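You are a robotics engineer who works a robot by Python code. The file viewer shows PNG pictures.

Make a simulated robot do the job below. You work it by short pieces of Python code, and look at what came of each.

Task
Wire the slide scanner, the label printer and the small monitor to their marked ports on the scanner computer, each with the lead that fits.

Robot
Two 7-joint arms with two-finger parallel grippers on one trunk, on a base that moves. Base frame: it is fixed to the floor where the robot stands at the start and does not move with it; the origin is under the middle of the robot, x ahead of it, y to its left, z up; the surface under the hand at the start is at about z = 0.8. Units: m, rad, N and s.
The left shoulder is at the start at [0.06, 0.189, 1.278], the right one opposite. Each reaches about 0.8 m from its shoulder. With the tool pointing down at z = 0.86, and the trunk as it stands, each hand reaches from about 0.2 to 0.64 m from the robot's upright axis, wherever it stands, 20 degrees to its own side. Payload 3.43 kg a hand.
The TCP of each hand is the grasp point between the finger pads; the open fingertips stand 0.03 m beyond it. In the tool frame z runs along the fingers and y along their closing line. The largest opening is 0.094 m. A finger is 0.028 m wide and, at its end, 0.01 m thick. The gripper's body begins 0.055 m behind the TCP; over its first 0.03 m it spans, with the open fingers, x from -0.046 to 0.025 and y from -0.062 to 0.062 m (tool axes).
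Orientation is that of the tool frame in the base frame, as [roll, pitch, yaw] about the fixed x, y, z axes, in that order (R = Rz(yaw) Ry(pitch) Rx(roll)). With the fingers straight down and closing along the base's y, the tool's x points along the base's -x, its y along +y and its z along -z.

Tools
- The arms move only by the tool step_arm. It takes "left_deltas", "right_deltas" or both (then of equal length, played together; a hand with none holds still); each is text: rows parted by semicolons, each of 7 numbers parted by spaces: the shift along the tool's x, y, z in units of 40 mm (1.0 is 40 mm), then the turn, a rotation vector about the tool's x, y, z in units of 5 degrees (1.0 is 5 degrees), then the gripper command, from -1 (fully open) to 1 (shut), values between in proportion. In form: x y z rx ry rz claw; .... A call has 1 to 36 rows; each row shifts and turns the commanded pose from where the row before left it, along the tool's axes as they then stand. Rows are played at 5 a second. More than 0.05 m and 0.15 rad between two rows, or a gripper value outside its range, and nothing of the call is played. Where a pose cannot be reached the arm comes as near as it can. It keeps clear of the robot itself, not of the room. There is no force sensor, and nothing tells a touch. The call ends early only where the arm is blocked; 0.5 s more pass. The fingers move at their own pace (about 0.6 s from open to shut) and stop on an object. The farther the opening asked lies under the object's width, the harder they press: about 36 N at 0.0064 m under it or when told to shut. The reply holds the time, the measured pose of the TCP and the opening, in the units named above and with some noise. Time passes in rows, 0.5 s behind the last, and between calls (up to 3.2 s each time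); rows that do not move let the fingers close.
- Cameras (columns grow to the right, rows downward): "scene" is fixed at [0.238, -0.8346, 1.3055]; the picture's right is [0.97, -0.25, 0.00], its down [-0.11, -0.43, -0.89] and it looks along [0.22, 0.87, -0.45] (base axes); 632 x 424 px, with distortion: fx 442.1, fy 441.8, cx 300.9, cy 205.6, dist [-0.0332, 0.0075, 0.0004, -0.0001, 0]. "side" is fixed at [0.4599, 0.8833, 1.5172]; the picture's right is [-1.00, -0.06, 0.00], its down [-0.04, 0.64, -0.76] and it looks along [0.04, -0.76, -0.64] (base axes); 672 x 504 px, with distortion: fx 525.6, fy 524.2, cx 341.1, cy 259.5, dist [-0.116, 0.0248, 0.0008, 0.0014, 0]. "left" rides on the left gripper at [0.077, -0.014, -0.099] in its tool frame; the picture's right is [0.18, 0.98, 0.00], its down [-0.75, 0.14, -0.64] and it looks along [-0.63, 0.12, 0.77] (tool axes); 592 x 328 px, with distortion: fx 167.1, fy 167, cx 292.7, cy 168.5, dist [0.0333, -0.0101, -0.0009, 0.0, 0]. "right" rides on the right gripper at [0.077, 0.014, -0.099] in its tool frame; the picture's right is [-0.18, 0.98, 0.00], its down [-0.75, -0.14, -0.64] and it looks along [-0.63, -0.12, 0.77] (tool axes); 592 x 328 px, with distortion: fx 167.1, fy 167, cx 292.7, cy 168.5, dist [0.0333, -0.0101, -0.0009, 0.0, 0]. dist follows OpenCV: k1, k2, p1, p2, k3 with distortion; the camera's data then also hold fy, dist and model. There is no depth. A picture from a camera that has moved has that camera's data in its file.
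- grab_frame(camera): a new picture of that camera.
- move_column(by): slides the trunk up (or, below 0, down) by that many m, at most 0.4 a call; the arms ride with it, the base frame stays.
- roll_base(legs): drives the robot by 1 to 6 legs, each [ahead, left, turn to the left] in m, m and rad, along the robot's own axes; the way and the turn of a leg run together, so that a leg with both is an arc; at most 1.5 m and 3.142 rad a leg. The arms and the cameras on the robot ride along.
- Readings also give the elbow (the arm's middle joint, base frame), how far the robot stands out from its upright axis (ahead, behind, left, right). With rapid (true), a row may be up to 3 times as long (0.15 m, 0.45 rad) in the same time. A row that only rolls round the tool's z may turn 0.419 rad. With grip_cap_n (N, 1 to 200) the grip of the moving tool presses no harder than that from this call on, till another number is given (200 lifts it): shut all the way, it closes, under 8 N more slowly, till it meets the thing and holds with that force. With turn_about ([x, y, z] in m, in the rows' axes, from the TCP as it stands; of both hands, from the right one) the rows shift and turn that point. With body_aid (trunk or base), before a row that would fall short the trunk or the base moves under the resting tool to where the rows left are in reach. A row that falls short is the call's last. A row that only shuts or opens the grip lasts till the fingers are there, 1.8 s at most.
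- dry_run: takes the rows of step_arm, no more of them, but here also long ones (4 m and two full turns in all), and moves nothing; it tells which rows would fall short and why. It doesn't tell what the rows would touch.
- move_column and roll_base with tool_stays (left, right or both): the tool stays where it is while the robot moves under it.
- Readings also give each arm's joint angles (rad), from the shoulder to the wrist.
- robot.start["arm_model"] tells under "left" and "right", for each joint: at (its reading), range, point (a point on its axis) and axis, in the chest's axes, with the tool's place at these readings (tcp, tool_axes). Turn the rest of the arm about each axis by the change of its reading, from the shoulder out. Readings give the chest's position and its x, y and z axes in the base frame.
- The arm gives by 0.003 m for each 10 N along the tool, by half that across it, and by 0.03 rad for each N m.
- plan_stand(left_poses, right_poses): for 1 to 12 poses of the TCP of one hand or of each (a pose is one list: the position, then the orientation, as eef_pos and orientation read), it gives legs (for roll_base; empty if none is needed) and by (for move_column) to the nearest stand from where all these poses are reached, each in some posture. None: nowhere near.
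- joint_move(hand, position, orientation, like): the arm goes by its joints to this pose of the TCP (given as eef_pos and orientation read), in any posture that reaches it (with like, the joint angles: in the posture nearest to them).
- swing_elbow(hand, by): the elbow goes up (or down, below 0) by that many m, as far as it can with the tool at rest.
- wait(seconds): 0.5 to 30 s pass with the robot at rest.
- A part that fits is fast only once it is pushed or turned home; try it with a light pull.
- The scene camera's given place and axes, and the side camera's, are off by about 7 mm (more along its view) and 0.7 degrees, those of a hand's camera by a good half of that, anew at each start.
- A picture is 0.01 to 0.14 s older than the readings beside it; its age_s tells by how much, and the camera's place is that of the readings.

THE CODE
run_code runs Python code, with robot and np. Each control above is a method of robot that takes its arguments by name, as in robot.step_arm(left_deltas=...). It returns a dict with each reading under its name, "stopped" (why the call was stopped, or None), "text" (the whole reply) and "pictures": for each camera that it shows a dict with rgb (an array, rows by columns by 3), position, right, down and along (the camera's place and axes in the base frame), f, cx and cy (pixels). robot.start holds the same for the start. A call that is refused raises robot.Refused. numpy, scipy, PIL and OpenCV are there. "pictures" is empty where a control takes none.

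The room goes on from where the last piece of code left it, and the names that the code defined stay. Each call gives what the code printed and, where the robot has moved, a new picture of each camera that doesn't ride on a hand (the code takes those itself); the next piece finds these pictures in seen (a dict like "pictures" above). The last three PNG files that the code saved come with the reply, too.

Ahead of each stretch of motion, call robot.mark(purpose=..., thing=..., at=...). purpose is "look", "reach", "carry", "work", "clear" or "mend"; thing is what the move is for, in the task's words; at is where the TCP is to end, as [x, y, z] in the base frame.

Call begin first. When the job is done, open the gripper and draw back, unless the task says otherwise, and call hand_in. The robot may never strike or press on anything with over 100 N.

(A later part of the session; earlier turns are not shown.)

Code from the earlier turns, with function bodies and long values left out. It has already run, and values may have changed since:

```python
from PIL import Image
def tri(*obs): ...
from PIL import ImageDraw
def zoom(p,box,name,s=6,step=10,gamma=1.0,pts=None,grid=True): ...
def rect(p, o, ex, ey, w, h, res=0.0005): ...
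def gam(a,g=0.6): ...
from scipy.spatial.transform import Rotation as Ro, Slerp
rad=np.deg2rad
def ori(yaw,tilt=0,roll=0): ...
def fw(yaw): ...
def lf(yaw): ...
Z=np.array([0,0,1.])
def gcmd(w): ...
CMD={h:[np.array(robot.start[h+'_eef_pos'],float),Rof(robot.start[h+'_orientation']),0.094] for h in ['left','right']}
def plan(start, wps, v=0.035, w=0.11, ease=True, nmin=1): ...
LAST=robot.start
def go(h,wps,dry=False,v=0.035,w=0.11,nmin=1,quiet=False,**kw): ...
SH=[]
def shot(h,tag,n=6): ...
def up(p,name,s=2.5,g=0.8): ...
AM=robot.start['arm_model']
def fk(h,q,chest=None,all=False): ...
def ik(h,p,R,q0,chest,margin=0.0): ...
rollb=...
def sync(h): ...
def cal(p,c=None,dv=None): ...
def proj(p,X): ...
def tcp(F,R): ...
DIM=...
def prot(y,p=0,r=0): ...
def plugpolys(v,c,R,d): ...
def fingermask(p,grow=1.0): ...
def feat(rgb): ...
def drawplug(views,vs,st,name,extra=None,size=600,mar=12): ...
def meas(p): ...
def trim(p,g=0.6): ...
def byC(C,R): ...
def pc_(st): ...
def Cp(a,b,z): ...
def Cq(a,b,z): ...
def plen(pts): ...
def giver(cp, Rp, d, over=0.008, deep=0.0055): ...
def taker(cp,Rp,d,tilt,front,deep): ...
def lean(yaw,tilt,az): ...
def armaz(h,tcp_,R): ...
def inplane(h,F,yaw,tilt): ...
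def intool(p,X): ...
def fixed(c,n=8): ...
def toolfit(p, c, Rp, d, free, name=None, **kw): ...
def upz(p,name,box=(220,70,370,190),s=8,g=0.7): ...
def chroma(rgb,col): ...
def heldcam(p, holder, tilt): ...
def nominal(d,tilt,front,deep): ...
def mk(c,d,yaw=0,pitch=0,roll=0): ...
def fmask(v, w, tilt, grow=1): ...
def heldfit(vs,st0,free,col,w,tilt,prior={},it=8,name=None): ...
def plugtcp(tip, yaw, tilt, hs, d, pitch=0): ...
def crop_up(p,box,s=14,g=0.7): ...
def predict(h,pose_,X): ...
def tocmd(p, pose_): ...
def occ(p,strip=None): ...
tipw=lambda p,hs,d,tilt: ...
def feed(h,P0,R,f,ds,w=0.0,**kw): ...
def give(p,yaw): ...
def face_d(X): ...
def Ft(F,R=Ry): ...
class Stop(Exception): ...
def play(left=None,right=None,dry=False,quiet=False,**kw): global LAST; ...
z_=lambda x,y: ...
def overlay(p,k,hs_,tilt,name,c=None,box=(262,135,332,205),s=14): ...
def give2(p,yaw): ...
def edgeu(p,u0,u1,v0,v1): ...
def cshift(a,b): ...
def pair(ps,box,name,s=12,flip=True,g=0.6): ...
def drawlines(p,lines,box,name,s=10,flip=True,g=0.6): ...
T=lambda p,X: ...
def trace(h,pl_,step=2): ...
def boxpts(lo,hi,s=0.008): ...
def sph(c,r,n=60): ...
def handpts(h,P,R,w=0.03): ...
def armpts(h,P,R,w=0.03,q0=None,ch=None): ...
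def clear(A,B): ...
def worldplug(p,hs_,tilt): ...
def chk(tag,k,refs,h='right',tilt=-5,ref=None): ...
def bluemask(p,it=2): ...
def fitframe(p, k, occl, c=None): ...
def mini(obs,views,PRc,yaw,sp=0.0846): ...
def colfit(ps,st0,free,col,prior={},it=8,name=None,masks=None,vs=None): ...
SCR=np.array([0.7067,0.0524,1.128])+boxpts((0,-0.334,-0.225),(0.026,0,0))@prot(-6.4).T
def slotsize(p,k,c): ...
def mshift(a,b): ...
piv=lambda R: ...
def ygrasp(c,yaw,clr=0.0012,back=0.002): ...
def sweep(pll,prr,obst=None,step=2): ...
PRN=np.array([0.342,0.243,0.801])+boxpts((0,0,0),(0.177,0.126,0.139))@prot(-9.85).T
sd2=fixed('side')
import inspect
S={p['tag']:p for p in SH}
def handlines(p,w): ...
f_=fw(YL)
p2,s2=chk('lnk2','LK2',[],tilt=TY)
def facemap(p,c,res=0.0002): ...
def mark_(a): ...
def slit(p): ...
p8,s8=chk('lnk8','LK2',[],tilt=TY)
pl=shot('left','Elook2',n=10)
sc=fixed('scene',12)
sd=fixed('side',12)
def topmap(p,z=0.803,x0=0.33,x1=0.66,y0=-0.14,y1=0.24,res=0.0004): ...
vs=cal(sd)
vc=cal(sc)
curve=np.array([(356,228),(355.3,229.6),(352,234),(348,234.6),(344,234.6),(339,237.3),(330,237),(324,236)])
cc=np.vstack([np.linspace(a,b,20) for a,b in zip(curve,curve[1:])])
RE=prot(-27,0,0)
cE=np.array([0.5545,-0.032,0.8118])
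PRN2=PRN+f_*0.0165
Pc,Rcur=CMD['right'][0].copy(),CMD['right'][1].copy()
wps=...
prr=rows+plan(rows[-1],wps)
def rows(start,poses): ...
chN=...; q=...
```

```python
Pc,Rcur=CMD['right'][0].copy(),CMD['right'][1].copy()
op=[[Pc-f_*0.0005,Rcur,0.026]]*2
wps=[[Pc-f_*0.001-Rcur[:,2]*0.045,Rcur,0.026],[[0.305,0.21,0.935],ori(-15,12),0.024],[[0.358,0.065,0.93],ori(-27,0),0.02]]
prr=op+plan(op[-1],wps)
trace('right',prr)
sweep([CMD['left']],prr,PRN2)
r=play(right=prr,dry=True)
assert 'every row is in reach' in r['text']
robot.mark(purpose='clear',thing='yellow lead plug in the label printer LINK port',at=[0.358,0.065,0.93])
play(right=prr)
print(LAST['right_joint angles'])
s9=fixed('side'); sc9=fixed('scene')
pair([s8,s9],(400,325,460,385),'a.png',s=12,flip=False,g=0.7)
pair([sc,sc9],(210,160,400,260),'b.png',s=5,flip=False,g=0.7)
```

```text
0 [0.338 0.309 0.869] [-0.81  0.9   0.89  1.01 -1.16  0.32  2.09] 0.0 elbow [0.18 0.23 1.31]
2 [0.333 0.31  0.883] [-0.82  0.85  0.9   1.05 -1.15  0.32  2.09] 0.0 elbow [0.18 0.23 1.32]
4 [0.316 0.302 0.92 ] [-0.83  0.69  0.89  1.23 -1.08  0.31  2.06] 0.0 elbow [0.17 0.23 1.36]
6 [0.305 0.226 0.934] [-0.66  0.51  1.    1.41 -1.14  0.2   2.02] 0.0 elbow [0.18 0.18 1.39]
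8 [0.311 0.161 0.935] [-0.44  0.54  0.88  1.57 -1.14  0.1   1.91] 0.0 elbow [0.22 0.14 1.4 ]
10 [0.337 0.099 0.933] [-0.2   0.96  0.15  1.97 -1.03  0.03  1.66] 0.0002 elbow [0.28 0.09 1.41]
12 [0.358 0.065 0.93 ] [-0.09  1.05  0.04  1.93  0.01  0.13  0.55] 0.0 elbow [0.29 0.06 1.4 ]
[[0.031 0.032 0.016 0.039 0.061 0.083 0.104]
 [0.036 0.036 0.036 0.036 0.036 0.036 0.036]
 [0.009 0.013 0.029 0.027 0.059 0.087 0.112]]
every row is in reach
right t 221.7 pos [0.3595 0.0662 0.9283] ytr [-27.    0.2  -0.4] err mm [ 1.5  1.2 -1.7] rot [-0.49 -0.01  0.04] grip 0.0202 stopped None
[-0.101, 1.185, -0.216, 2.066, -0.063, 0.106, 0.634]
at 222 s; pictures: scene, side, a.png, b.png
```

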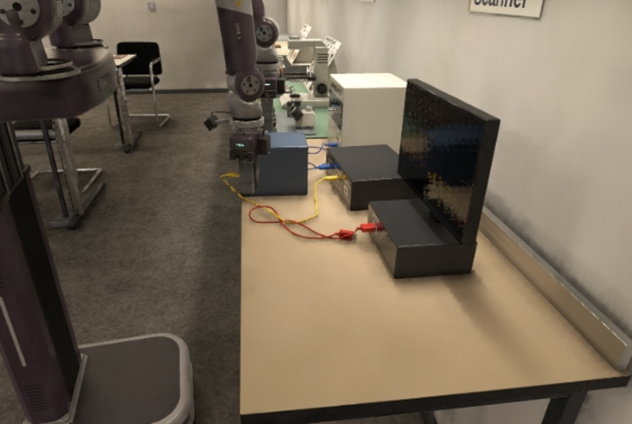

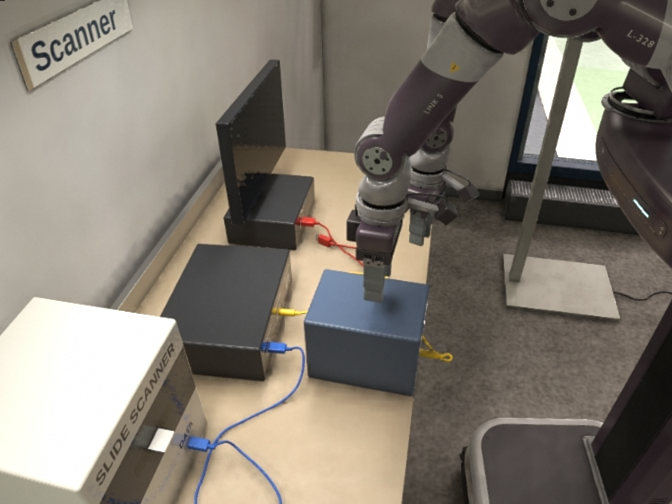

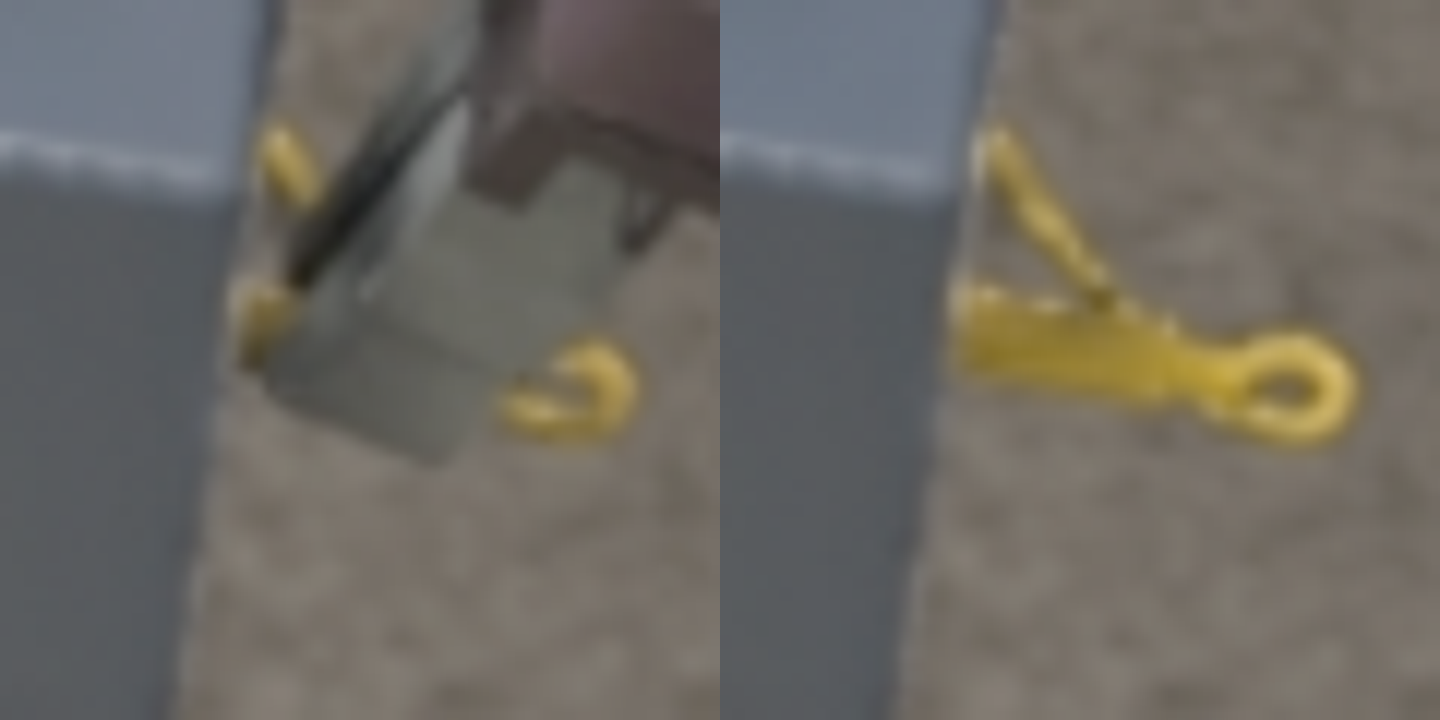

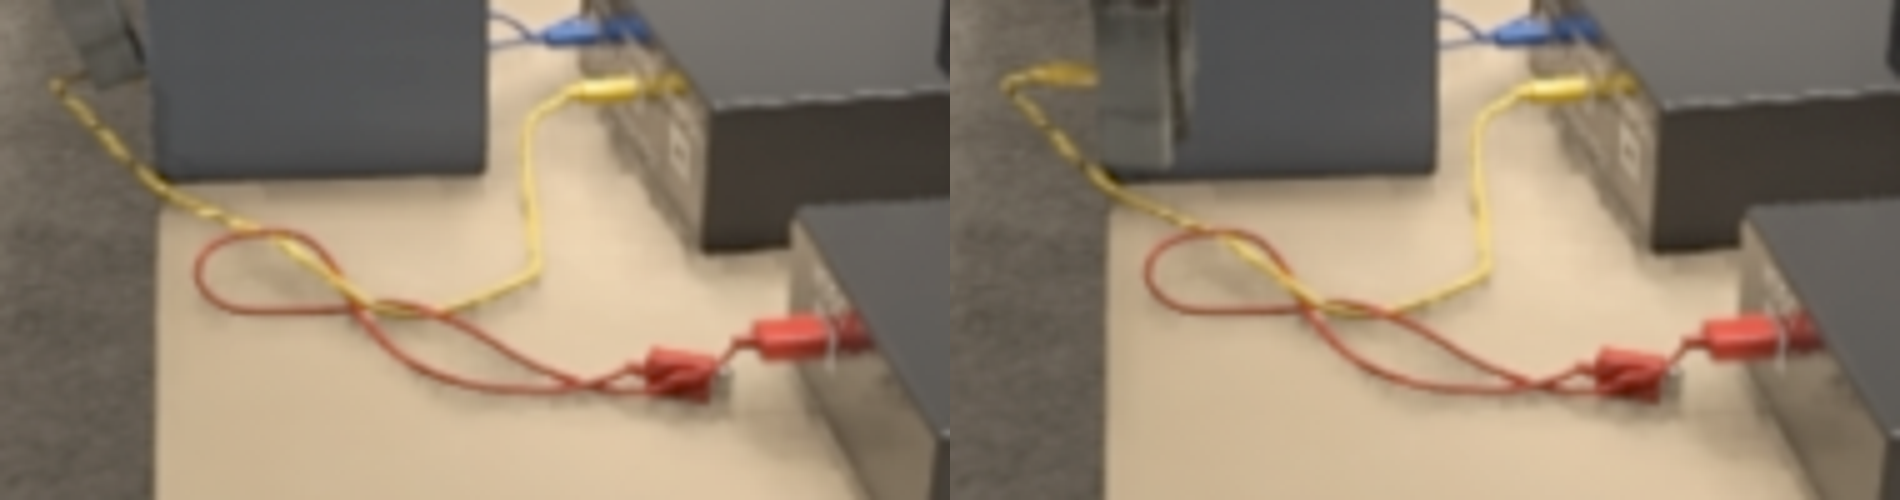

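```python
pE0=shot('right','Efar',n=8)
robot.mark(purpose='reach',thing='red monitor lead, loose plug',at=[0.543,-0.027,0.93])
rollb([[0.184,-0.093,0]])
sync('left'); sync('right')
pE1=shot('right','Ehover',n=8); pL1=shot('left','EhoverL',n=8); sc=fixed('scene'); sd=fixed('side')
up(pE0,'a.png'); up(pE1,'b.png'); up(pL1,'c.png')
```

```text
clock: 223.8
left_eef_pos: [0.6305, 0.1962, 1.0049]
left_orientation: [3.141, -0.001, 2.934]
left_grip_width: 0.0498
left_joint angles: [-0.264, 0.972, 0.051, 1.553, -0.003, 0.564, 0.056]
left_elbow: [0.4591, 0.2415, 1.4202]
right_eef_pos: [0.5463, -0.026, 0.9268]
right_orientation: [-3.134, 0.002, 2.673]
right_grip_width: 0.0202
right_joint angles: [-0.101, 1.185, -0.216, 2.066, -0.061, 0.108, 0.632]
right_elbow: [0.4809, -0.0331, 1.3996]
trunk travel left (down, up): [-0.85, 0.14]
robot x, y, heading: [0.1267, 0.1286, 0.003]
stands out: [0.557, 0.258, 0.268, 0.267]
chest position: [0.1289, 0.125, 1.2773]
chest axes: [[1.0, 0.0022, -0.0036], [-0.0022, 1.0, 0.0008], [0.0036, -0.0008, 1.0]]
left t 223.8 pos [0.6305 0.1962 1.0049] ytr [-11.9  -0.1   0. ] err mm [-0.4  0.5 -1.1] rot [0.05 0.05 0.11] grip 0.0498 stopped None
right t 223.8 pos [ 0.5463 -0.026   0.9268] ytr [-26.8   0.1  -0.4] err mm [-2.6  3.3 -3.2] rot [-0.44  0.09  0.15] grip 0.0202 stopped None
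at 224 s; pictures: scene, side, a.png, b.png, c.png
```

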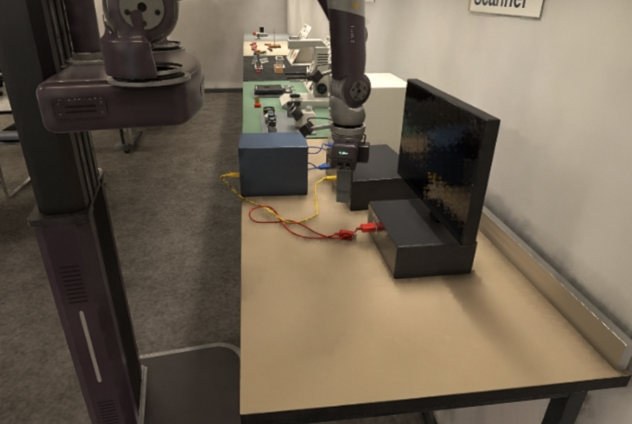

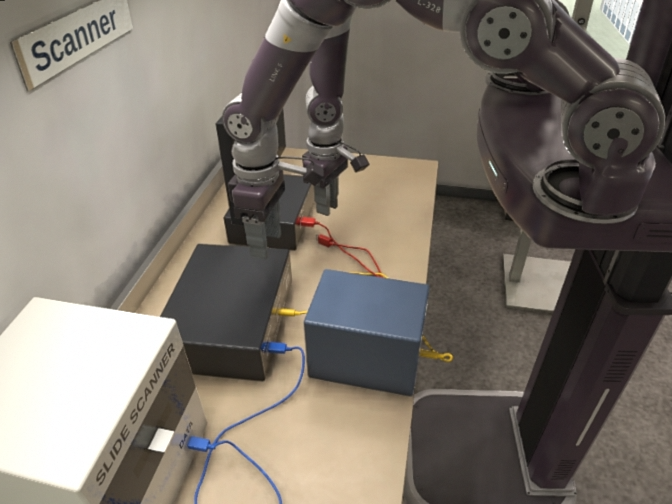

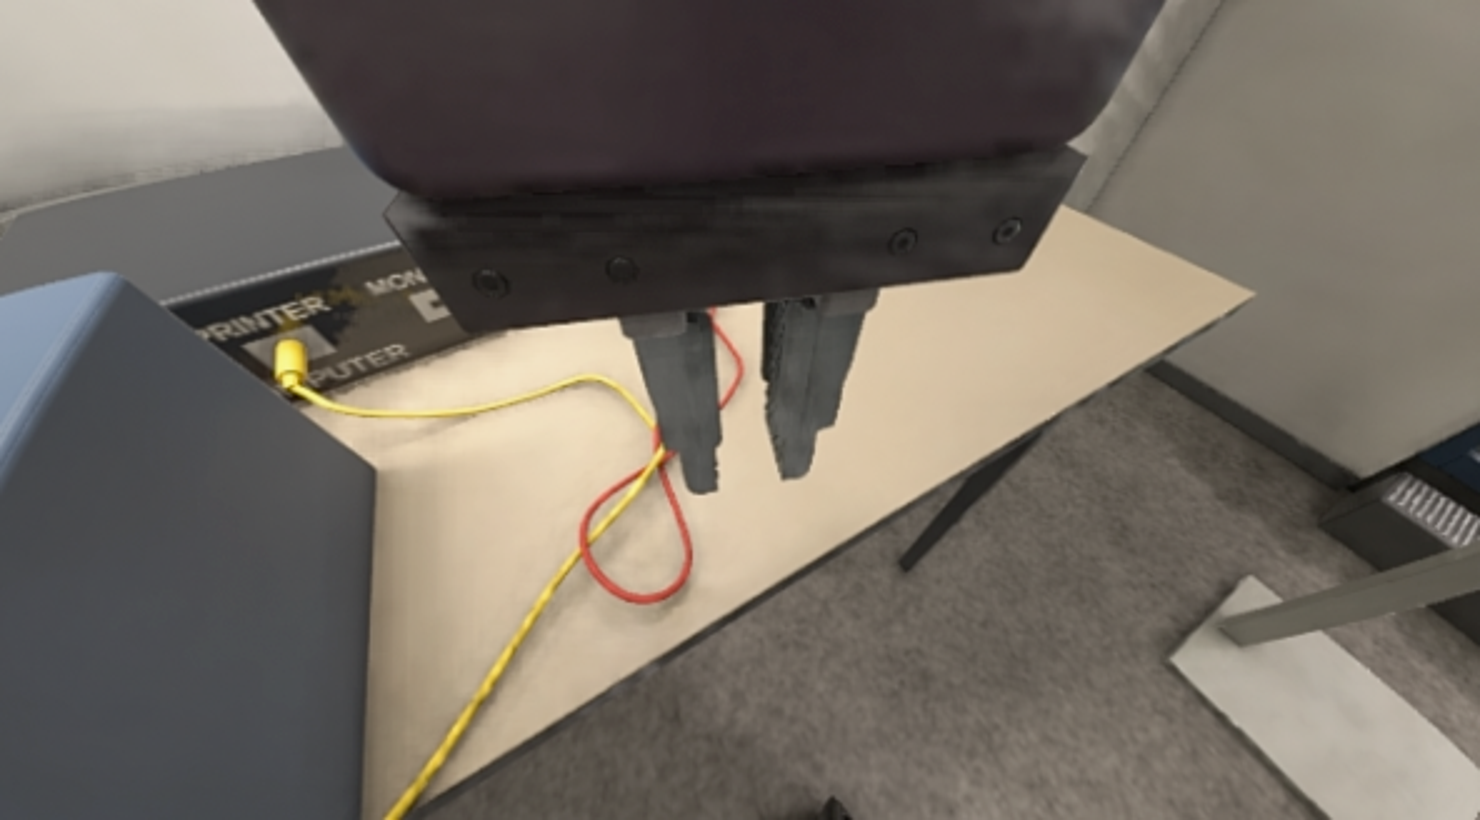

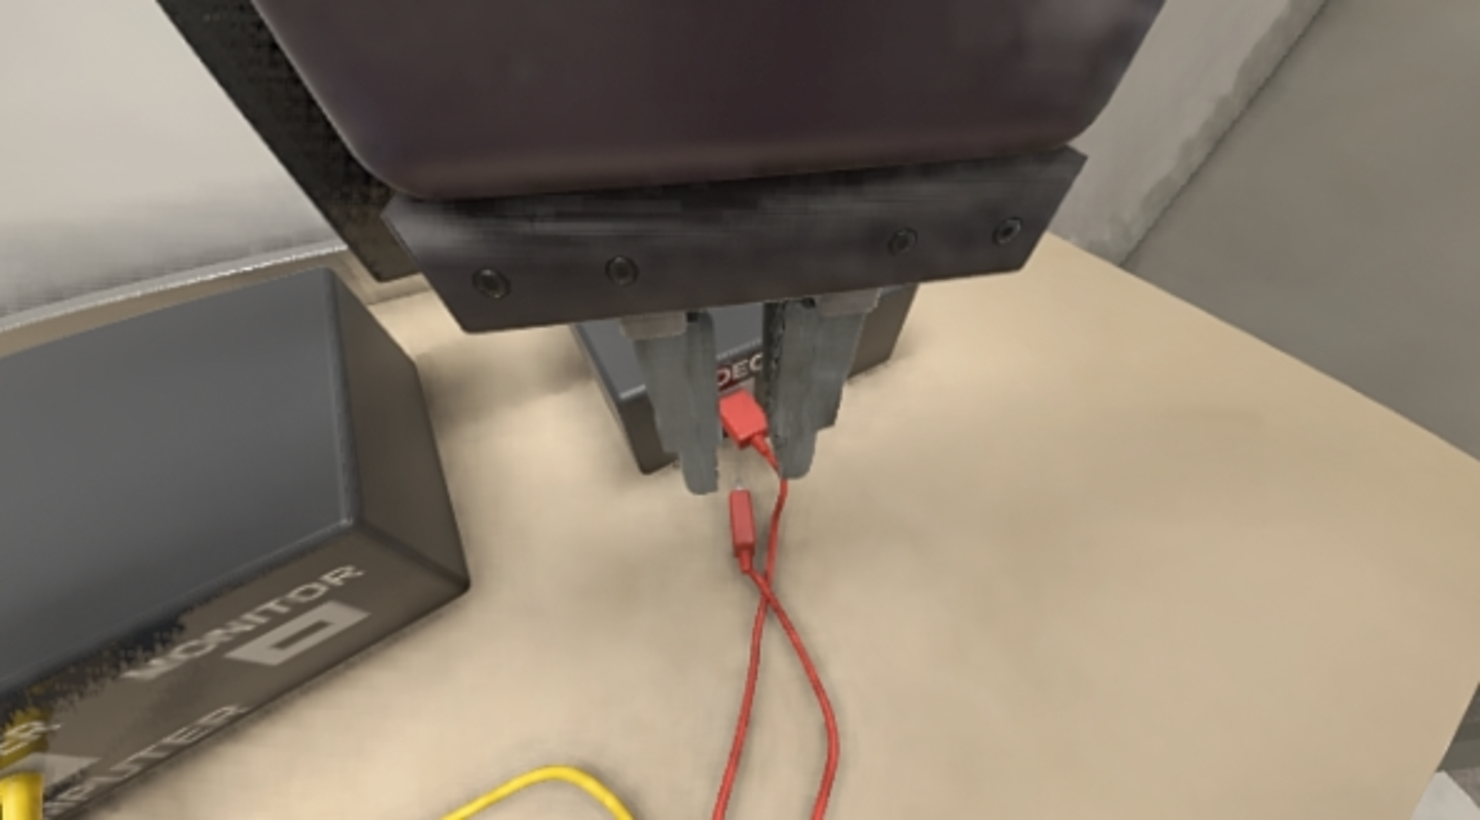

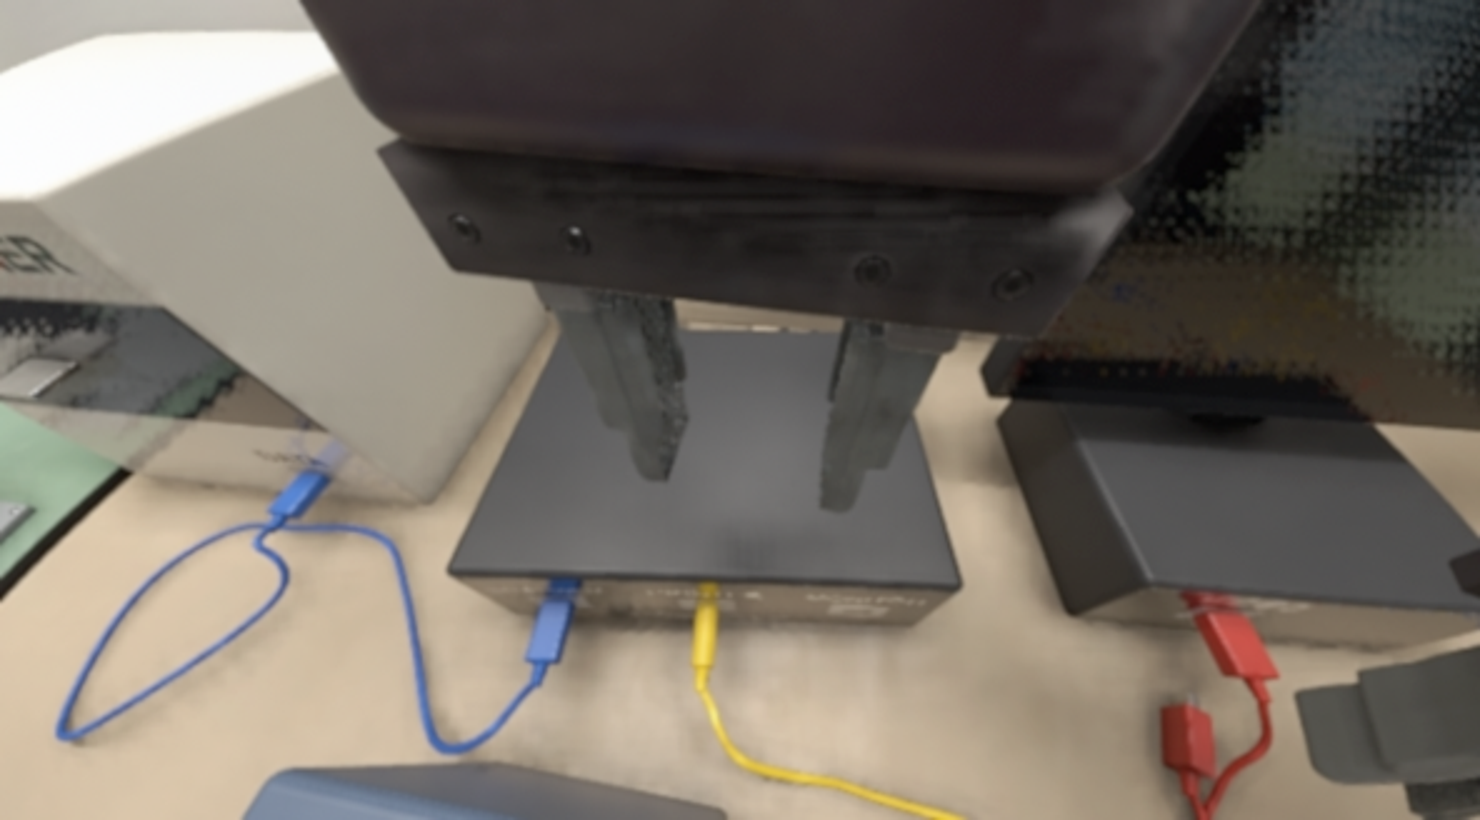

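```python
pE1=shot('right','Ehover',n=8); pL1=shot('left','EhoverL',n=8); sc=fixed('scene'); sd=fixed('side')
print(LAST['clock'],meas(pE1),pE1['eef'],CMD['right'][0],LAST['chest axes'],LAST['robot x, y, heading'])
stE=mk([0.554,-0.031,0.8115],DIM['red'],-27,0,90)
stE1=colfit([pE1],stE,['x','y','yaw'],'red',name='a.png',it=8,masks=[fingermask(pE1)])
stE2=colfit([pE1,pL1,sd],stE1,['x','y','z','yaw','pitch','roll'],'red',name='b.png',it=8,masks=[fingermask(pE1),None,None])
```

```text
223.8 [ 0.5465 -0.0267  0.9273] [ 0.5463 -0.026   0.9268] [ 0.5463 -0.026   0.9268] [[1.0, 0.0022, -0.0036], [-0.0022, 1.0, 0.0008], [0.0036, -0.0008, 1.0]] [0.1267, 0.1286, 0.003]
{'x': 0.554, 'y': -0.0317, 'z': 0.8115, 'yaw': -31.0217, 'pitch': 0.0} sd [0.0002, 0.0002, 0.5052]
{'x': 0.554, 'y': -0.0318, 'z': 0.8113, 'yaw': -30.8292, 'pitch': 0.0102, 'roll': 88.8716} sd [0.0001, 0.0001, 0.0002, 0.4361, 0.6943, 0.4766]
at 224 s; pictures: a.png, b.png
```

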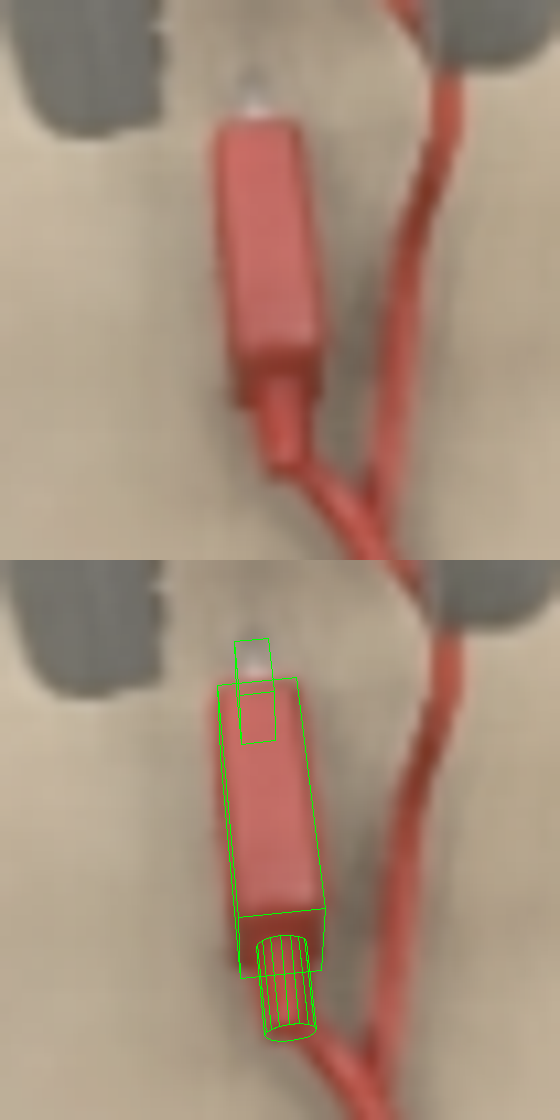

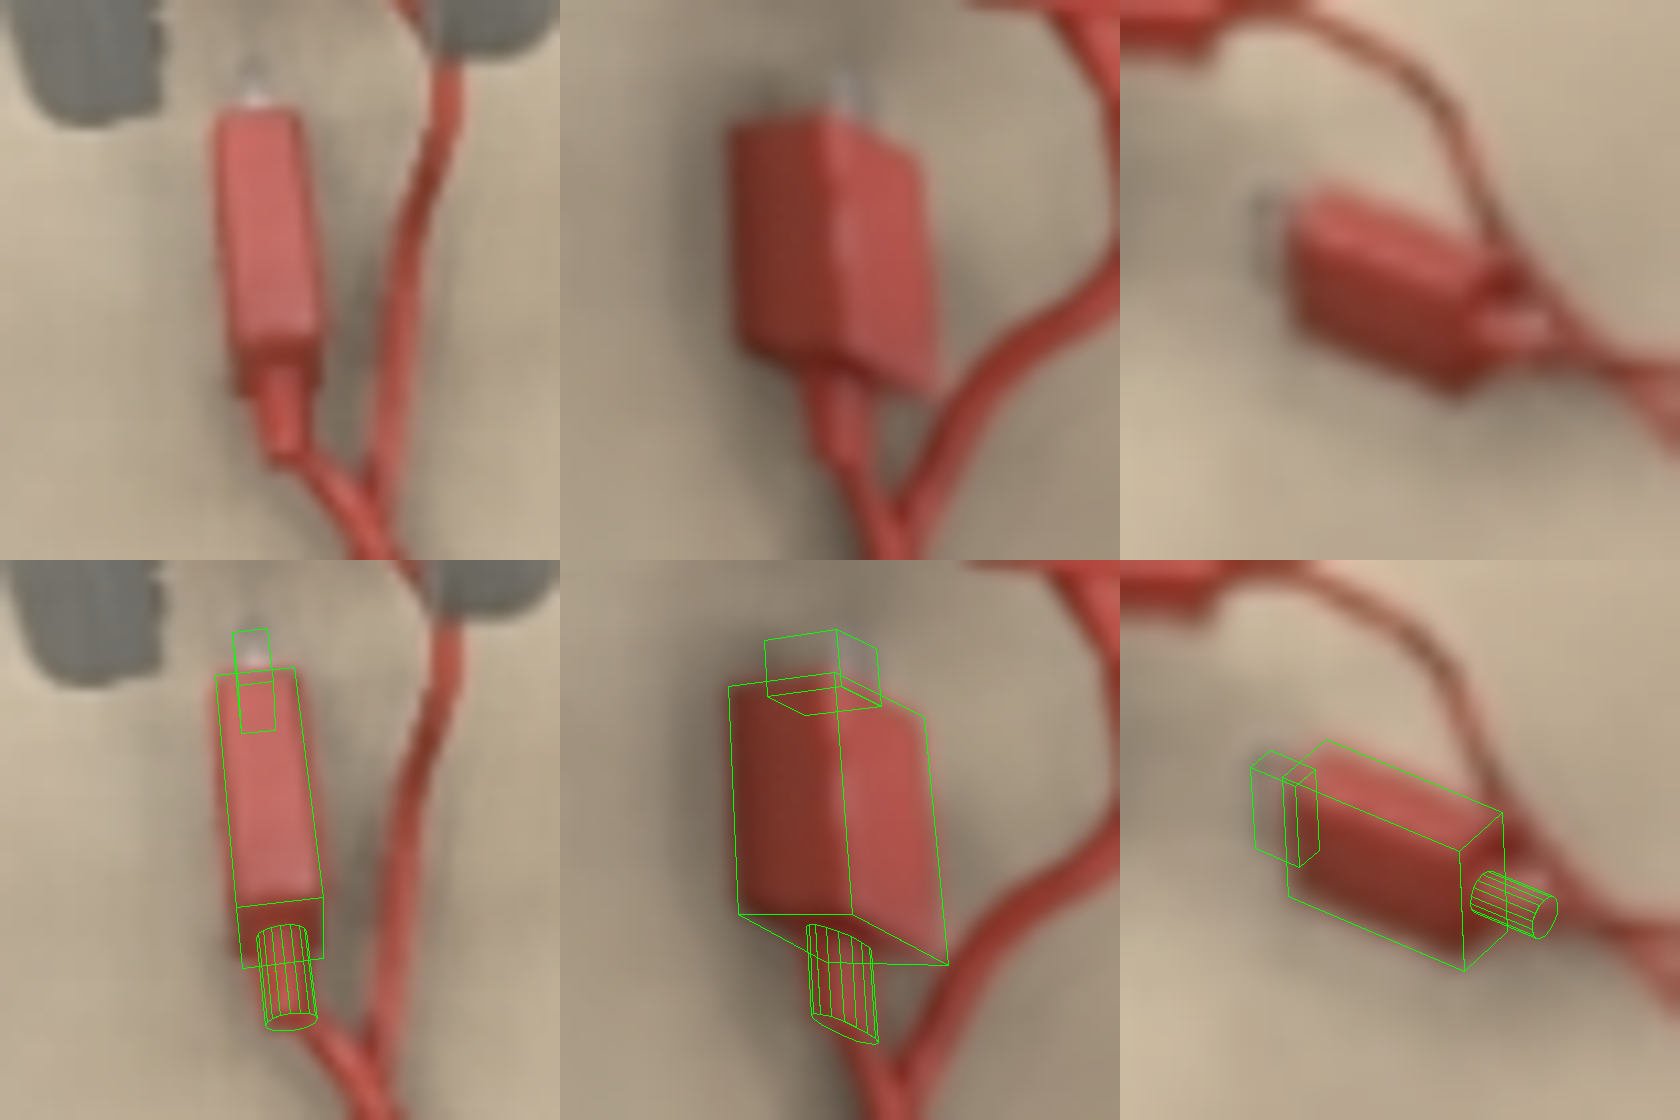

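```python
YE=-31.5; cE=np.array([0.554,-0.0318,0.8113]); RE=ori(YE,0)
FE=cE-fw(YE)*0.001+Z*0.0037; PE=tcp(FE,RE)
Flead=np.array([[0.577,-0.058,0.8405],[0.5672,-0.058,0.8395],[0.5588,-0.0619,0.8306],[0.5518,-0.0588,0.827],[0.5469,-0.0513,0.8231],[0.5432,-0.0439,0.8177],[0.5396,-0.0397,0.8126],[0.5325,-0.033,0.8083],[0.5252,-0.0258,0.8056]])
Fl=np.vstack([np.linspace(a,b,5) for a,b in zip(Flead,Flead[1:])])
Fb=np.array([0.5922,-0.0598,0.8405])+boxpts((-0.025,-0.0103,-0.005),(0.0145,0.0103,0.005),0.003)@prot(-6.3).T
MB=np.array([0.616,-0.005,0])+boxpts((0,-0.195,0.80),(0.13,0,0.874))@prot(-6.3).T
YD=-45; RD=ori(YD,0,50); cD=np.array([0.525,-0.078,0.8128]); FD=cD-fw(YD)*0.001-RD[:,2]*0.0037; PD=tcp(FD,RD)
R1=ori(-33,0,6); R2=ori(-40,0,30)
wD=[[tcp([0.545,-0.033,0.846],R1),R1,0.0],[tcp([0.528,-0.062,0.855],R2),R2,0.0],[PD+Z*0.012,ori(YD,0,49),0.0],[PD,RD,0.0]]
path=plan([PE,RE,0.0],wD,v=0.02,w=0.1)
for w_ in path:
    Hh=handpts('right',w_[0],w_[1],0.01); plug=w_[0]+boxpts((-0.0235,-0.005,0.0235),(0.0235,0.005,0.044),0.003)@w_[1].T
    print(w_[0].round(3),'F',clear(Hh,Fb)[0],'lead',clear(Hh,Fl)[0],'plug-F',clear(plug,np.vstack([Fb,Fl]))[0],'mon',clear(Hh,np.vstack([MB,SCR]))[0],'minz',Hh[:,2].min().round(4),plug[:,2].min().round(4))
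pre=plan(CMD['right'],[[PE+Z*0.02,RE,0.017],[PE,RE,0.017]])
trace('right',pre+path)
play(right=pre+path,dry=True);
```

```text
[ 0.551 -0.032  0.853] F 0.009 lead 0.002 plug-F 0.006 mon 0.038 minz 0.8224 0.8086
[ 0.547 -0.033  0.868] F 0.012 lead 0.012 plug-F 0.002 mon 0.042 minz 0.8372 0.8239
[ 0.542 -0.037  0.876] F 0.014 lead 0.019 plug-F 0.004 mon 0.047 minz 0.8446 0.8321
[ 0.536 -0.043  0.878] F 0.016 lead 0.021 plug-F 0.005 mon 0.051 minz 0.8455 0.8341
[ 0.531 -0.051  0.88 ] F 0.017 lead 0.023 plug-F 0.007 mon 0.055 minz 0.8462 0.836
[ 0.526 -0.06   0.88 ] F 0.02 lead 0.025 plug-F 0.009 mon 0.058 minz 0.8466 0.8377
[ 0.521 -0.069  0.881] F 0.024 lead 0.028 plug-F 0.012 mon 0.061 minz 0.8469 0.8394
[ 0.517 -0.076  0.88 ] F 0.027 lead 0.032 plug-F 0.014 mon 0.063 minz 0.8465 0.8404
[ 0.512 -0.084  0.875] F 0.027 lead 0.034 plug-F 0.019 mon 0.065 minz 0.8411 0.8365
[ 0.509 -0.091  0.865] F 0.028 lead 0.033 plug-F 0.021 mon 0.067 minz 0.8315 0.8284
[ 0.506 -0.095  0.852] F 0.03 lead 0.03 plug-F 0.022 mon 0.068 minz 0.8199 0.8183
[ 0.506 -0.096  0.841] F 0.031 lead 0.026 plug-F 0.024 mon 0.068 minz 0.8096 0.8089
[ 0.506 -0.096  0.834] F 0.032 lead 0.025 plug-F 0.026 mon 0.068 minz 0.8029 0.8023
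0 [ 0.548 -0.027  0.918] [-0.1   1.21 -0.21  2.04 -0.07  0.1   0.65] 0.0 elbow [ 0.49 -0.03  1.39]
2 [ 0.553 -0.031  0.873] [-0.08  1.35 -0.2   1.93 -0.02  0.07  0.65] 0.0 elbow [ 0.5  -0.04  1.35]
4 [ 0.553 -0.031  0.845] [-0.08  1.43 -0.2   1.85 -0.01  0.05  0.64] 0.0 elbow [ 0.51 -0.04  1.32]
6 [ 0.547 -0.033  0.868] [-0.05  0.97  0.56  1.51  0.67  0.08 -0.05] 0.0001 elbow [ 0.48 -0.05  1.34]
8 [ 0.536 -0.043  0.878] [ 0.05  0.57  1.28  1.07  1.03  0.21 -0.45] 0.0 elbow [ 0.42 -0.07  1.33]
10 [ 0.526 -0.06   0.88 ] [ 0.2   0.39  1.66  0.8   1.29  0.36 -0.78] 0.0 elbow [ 0.37 -0.1   1.32]
12 [ 0.517 -0.076  0.88 ] [ 0.36  0.43  1.66  0.85  1.59  0.52 -1.18] 0.0 elbow [ 0.36 -0.13  1.31]
14 [ 0.509 -0.091  0.865] [ 0.51  0.6   1.66  0.75  1.67  0.71 -1.38] 0.0 elbow [ 0.35 -0.16  1.28]
16 [ 0.506 -0.096  0.841] [ 0.6   0.83  1.61  0.61  1.68  0.85 -1.45] 0.0 elbow [ 0.35 -0.17  1.24]
17 [ 0.506 -0.096  0.834] [ 0.61  0.88  1.59  0.58  1.68  0.86 -1.46] 0.0 elbow [ 0.35 -0.17  1.23]
every row is in reach
at 224 s; pictures: scene, side
```

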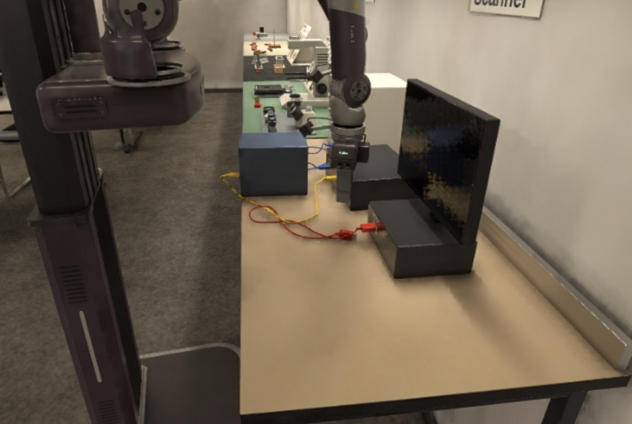

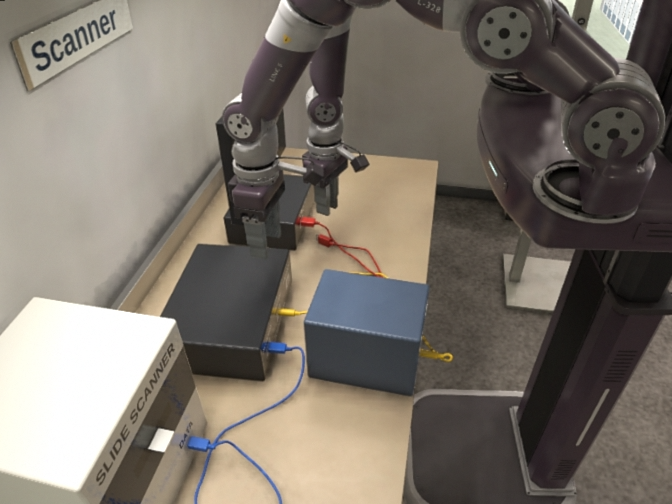

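```python
R1=lean(-33,9,armaz('right',PE,RE)); R2=lean(-40,28,33)
wD=[[tcp([0.541,-0.029,0.846],R1),R1,0.0],[tcp([0.525,-0.058,0.856],R2),R2,0.0],[PD+Z*0.012,ori(YD,0,49),0.0],[PD,RD,0.0]]
path=plan([PE,RE,0.0],wD,v=0.02,w=0.1)
trace('right',pre+path)
print([clear(w_[0]+boxpts((-0.0235,-0.005,0.0235),(0.0235,0.005,0.044),0.003)@w_[1].T,np.vstack([Fb,Fl]))[0] for w_ in path])
robot.mark(purpose='reach',thing='red monitor lead, loose plug',at=list(map(float,PE)))
go('right',[[PE+Z*0.016,RE,0.017]],v=0.022)
pE2=shot('right','Epre',n=8); print(give(pE2,YE))
stE3=colfit([pE2],mk(cE,DIM['red'],YE,0,90),['x','y','yaw'],'red',name='a.png',it=8,masks=[fingermask(pE2)])
print((ori(YE)@np.diag([-1,1,-1])).T@(pc_(stE3)-meas(pE2)))
upz(pE2,'b.png',box=(250,110,340,210),s=10)
```

```text
0 [ 0.548 -0.027  0.918] [-0.1   1.21 -0.21  2.04 -0.07  0.1   0.65] 0.0 elbow [ 0.49 -0.03  1.39]
2 [ 0.553 -0.031  0.873] [-0.08  1.35 -0.2   1.93 -0.02  0.07  0.65] 0.0 elbow [ 0.5  -0.04  1.35]
4 [ 0.553 -0.031  0.845] [-0.08  1.43 -0.2   1.85 -0.01  0.05  0.64] 0.0 elbow [ 0.51 -0.04  1.32]
6 [ 0.543 -0.03   0.867] [-0.09  1.34 -0.16  2.01  0.   -0.13  0.65] 0.0 elbow [ 0.5  -0.03  1.34]
8 [ 0.528 -0.035  0.879] [-0.03  1.29 -0.11  2.15 -0.19 -0.43  0.83] 0.0 elbow [ 0.5  -0.05  1.35]
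10 [ 0.517 -0.056  0.882] [ 0.14  1.3  -0.06  2.22 -0.4  -0.68  0.89] 0.0 elbow [ 0.5  -0.1   1.34]
12 [ 0.511 -0.074  0.88 ] [ 0.32  1.36 -0.04  2.21 -0.64 -0.84  0.94] 0.0 elbow [ 0.49 -0.16  1.32]
14 [ 0.507 -0.091  0.864] [ 0.51  1.48 -0.05  2.1  -0.93 -0.92  1.03] 0.0 elbow [ 0.47 -0.22  1.28]
16 [ 0.506 -0.096  0.841] [ 0.6   1.61 -0.06  1.96 -1.12 -0.98  1.13] 0.0 elbow [ 0.45 -0.24  1.24]
17 [ 0.506 -0.096  0.834] [ 0.61  1.64 -0.06  1.93 -1.13 -0.99  1.13] 0.0 elbow [ 0.45 -0.24  1.23]
[np.float64(0.005), np.float64(0.005), np.float64(0.009), np.float64(0.011), np.float64(0.013), np.float64(0.015), np.float64(0.016), np.float64(0.018), np.float64(0.021), np.float64(0.022), np.float64(0.022), np.float64(0.024), np.float64(0.026)]
right t 225.3 pos [ 0.5544 -0.0314  0.8618] ytr [-31.4   0.1  -0.1] err mm [ 1.3 -0.1  0.8] rot [-0.11 -0.    0.13] grip 0.0182 stopped None
(array([ 0.3,  1. , -0.2]), array([-0.09, -0.06,  0.13]))
{'x': 0.5536, 'y': -0.0314, 'z': 0.8113, 'yaw': -31.1618, 'pitch': 0.0} sd [0.0001, 0.0001, 0.3115]
[ 0.0001 -0.0008 -0.0495]
at 225 s; pictures: scene, side, a.png, b.png
```

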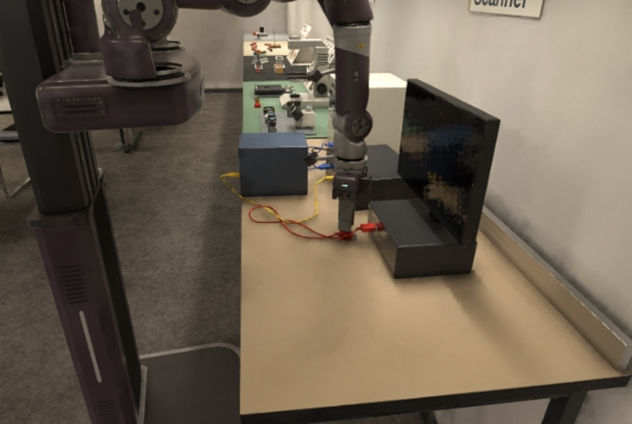

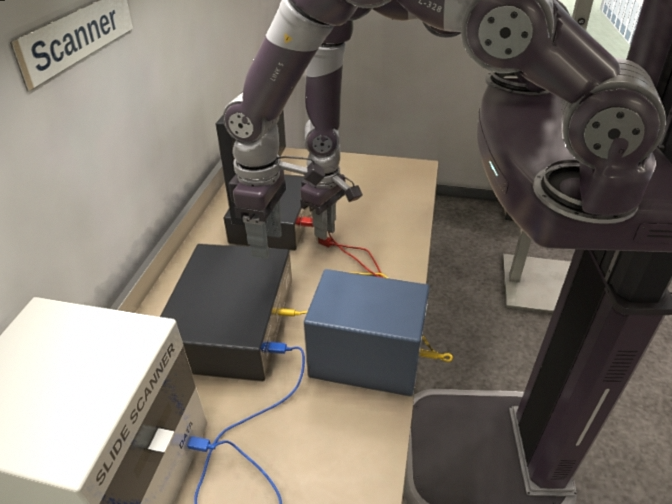

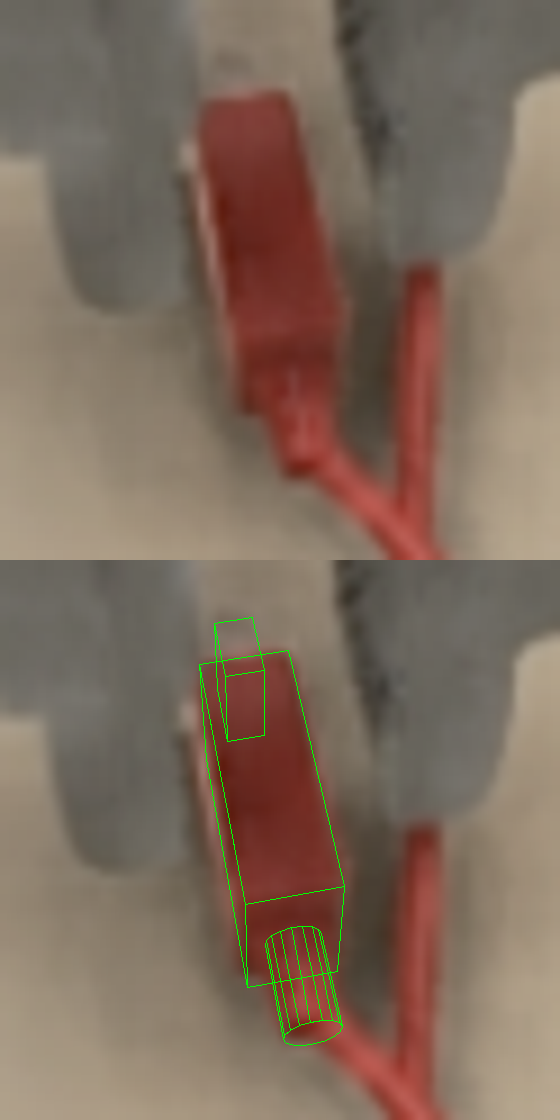

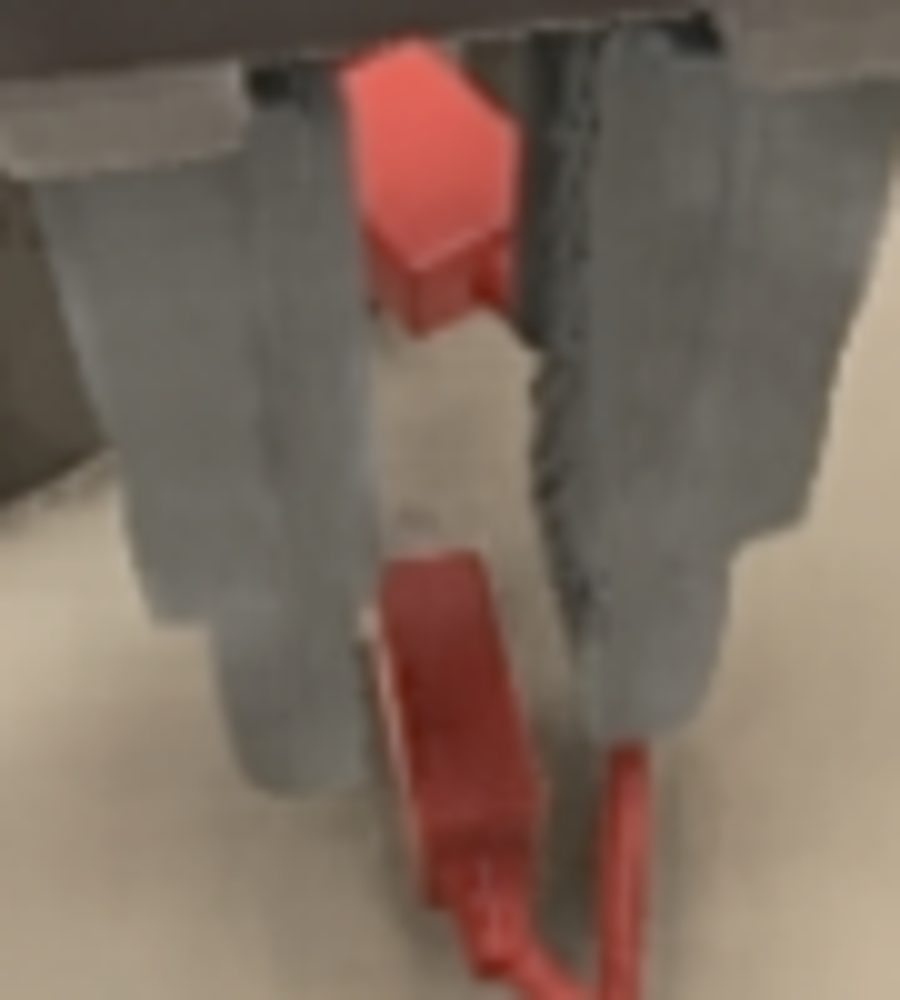

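```python
PEc=PE-fw(YE)*0.001-lf(YE)*0.0003
play(right=plan(CMD['right'],[[PEc,RE,0.017]],v=0.006)+[[PEc,RE,0.0]]*2)
pE3=shot('right','Egrip',n=8); print(give(pE3,YE))
upz(pE3,'b.png',box=(250,110,340,210),s=10)
sc=fixed('scene'); zoom(sc,(325,210,390,250),'a.png',s=18,gamma=0.7)
```

```text
right t 227.3 pos [ 0.5533 -0.0317  0.8457] ytr [-31.4   0.1  -0.1] err mm [ 1.2 -0.7  0.7] rot [-0.11 -0.    0.13] grip 0.0109 stopped None
(array([ 1.2, -0.3,  1. ]), array([-0.09, -0.06,  0.13]))
at 227 s; pictures: scene, side, b.png, a.png
```

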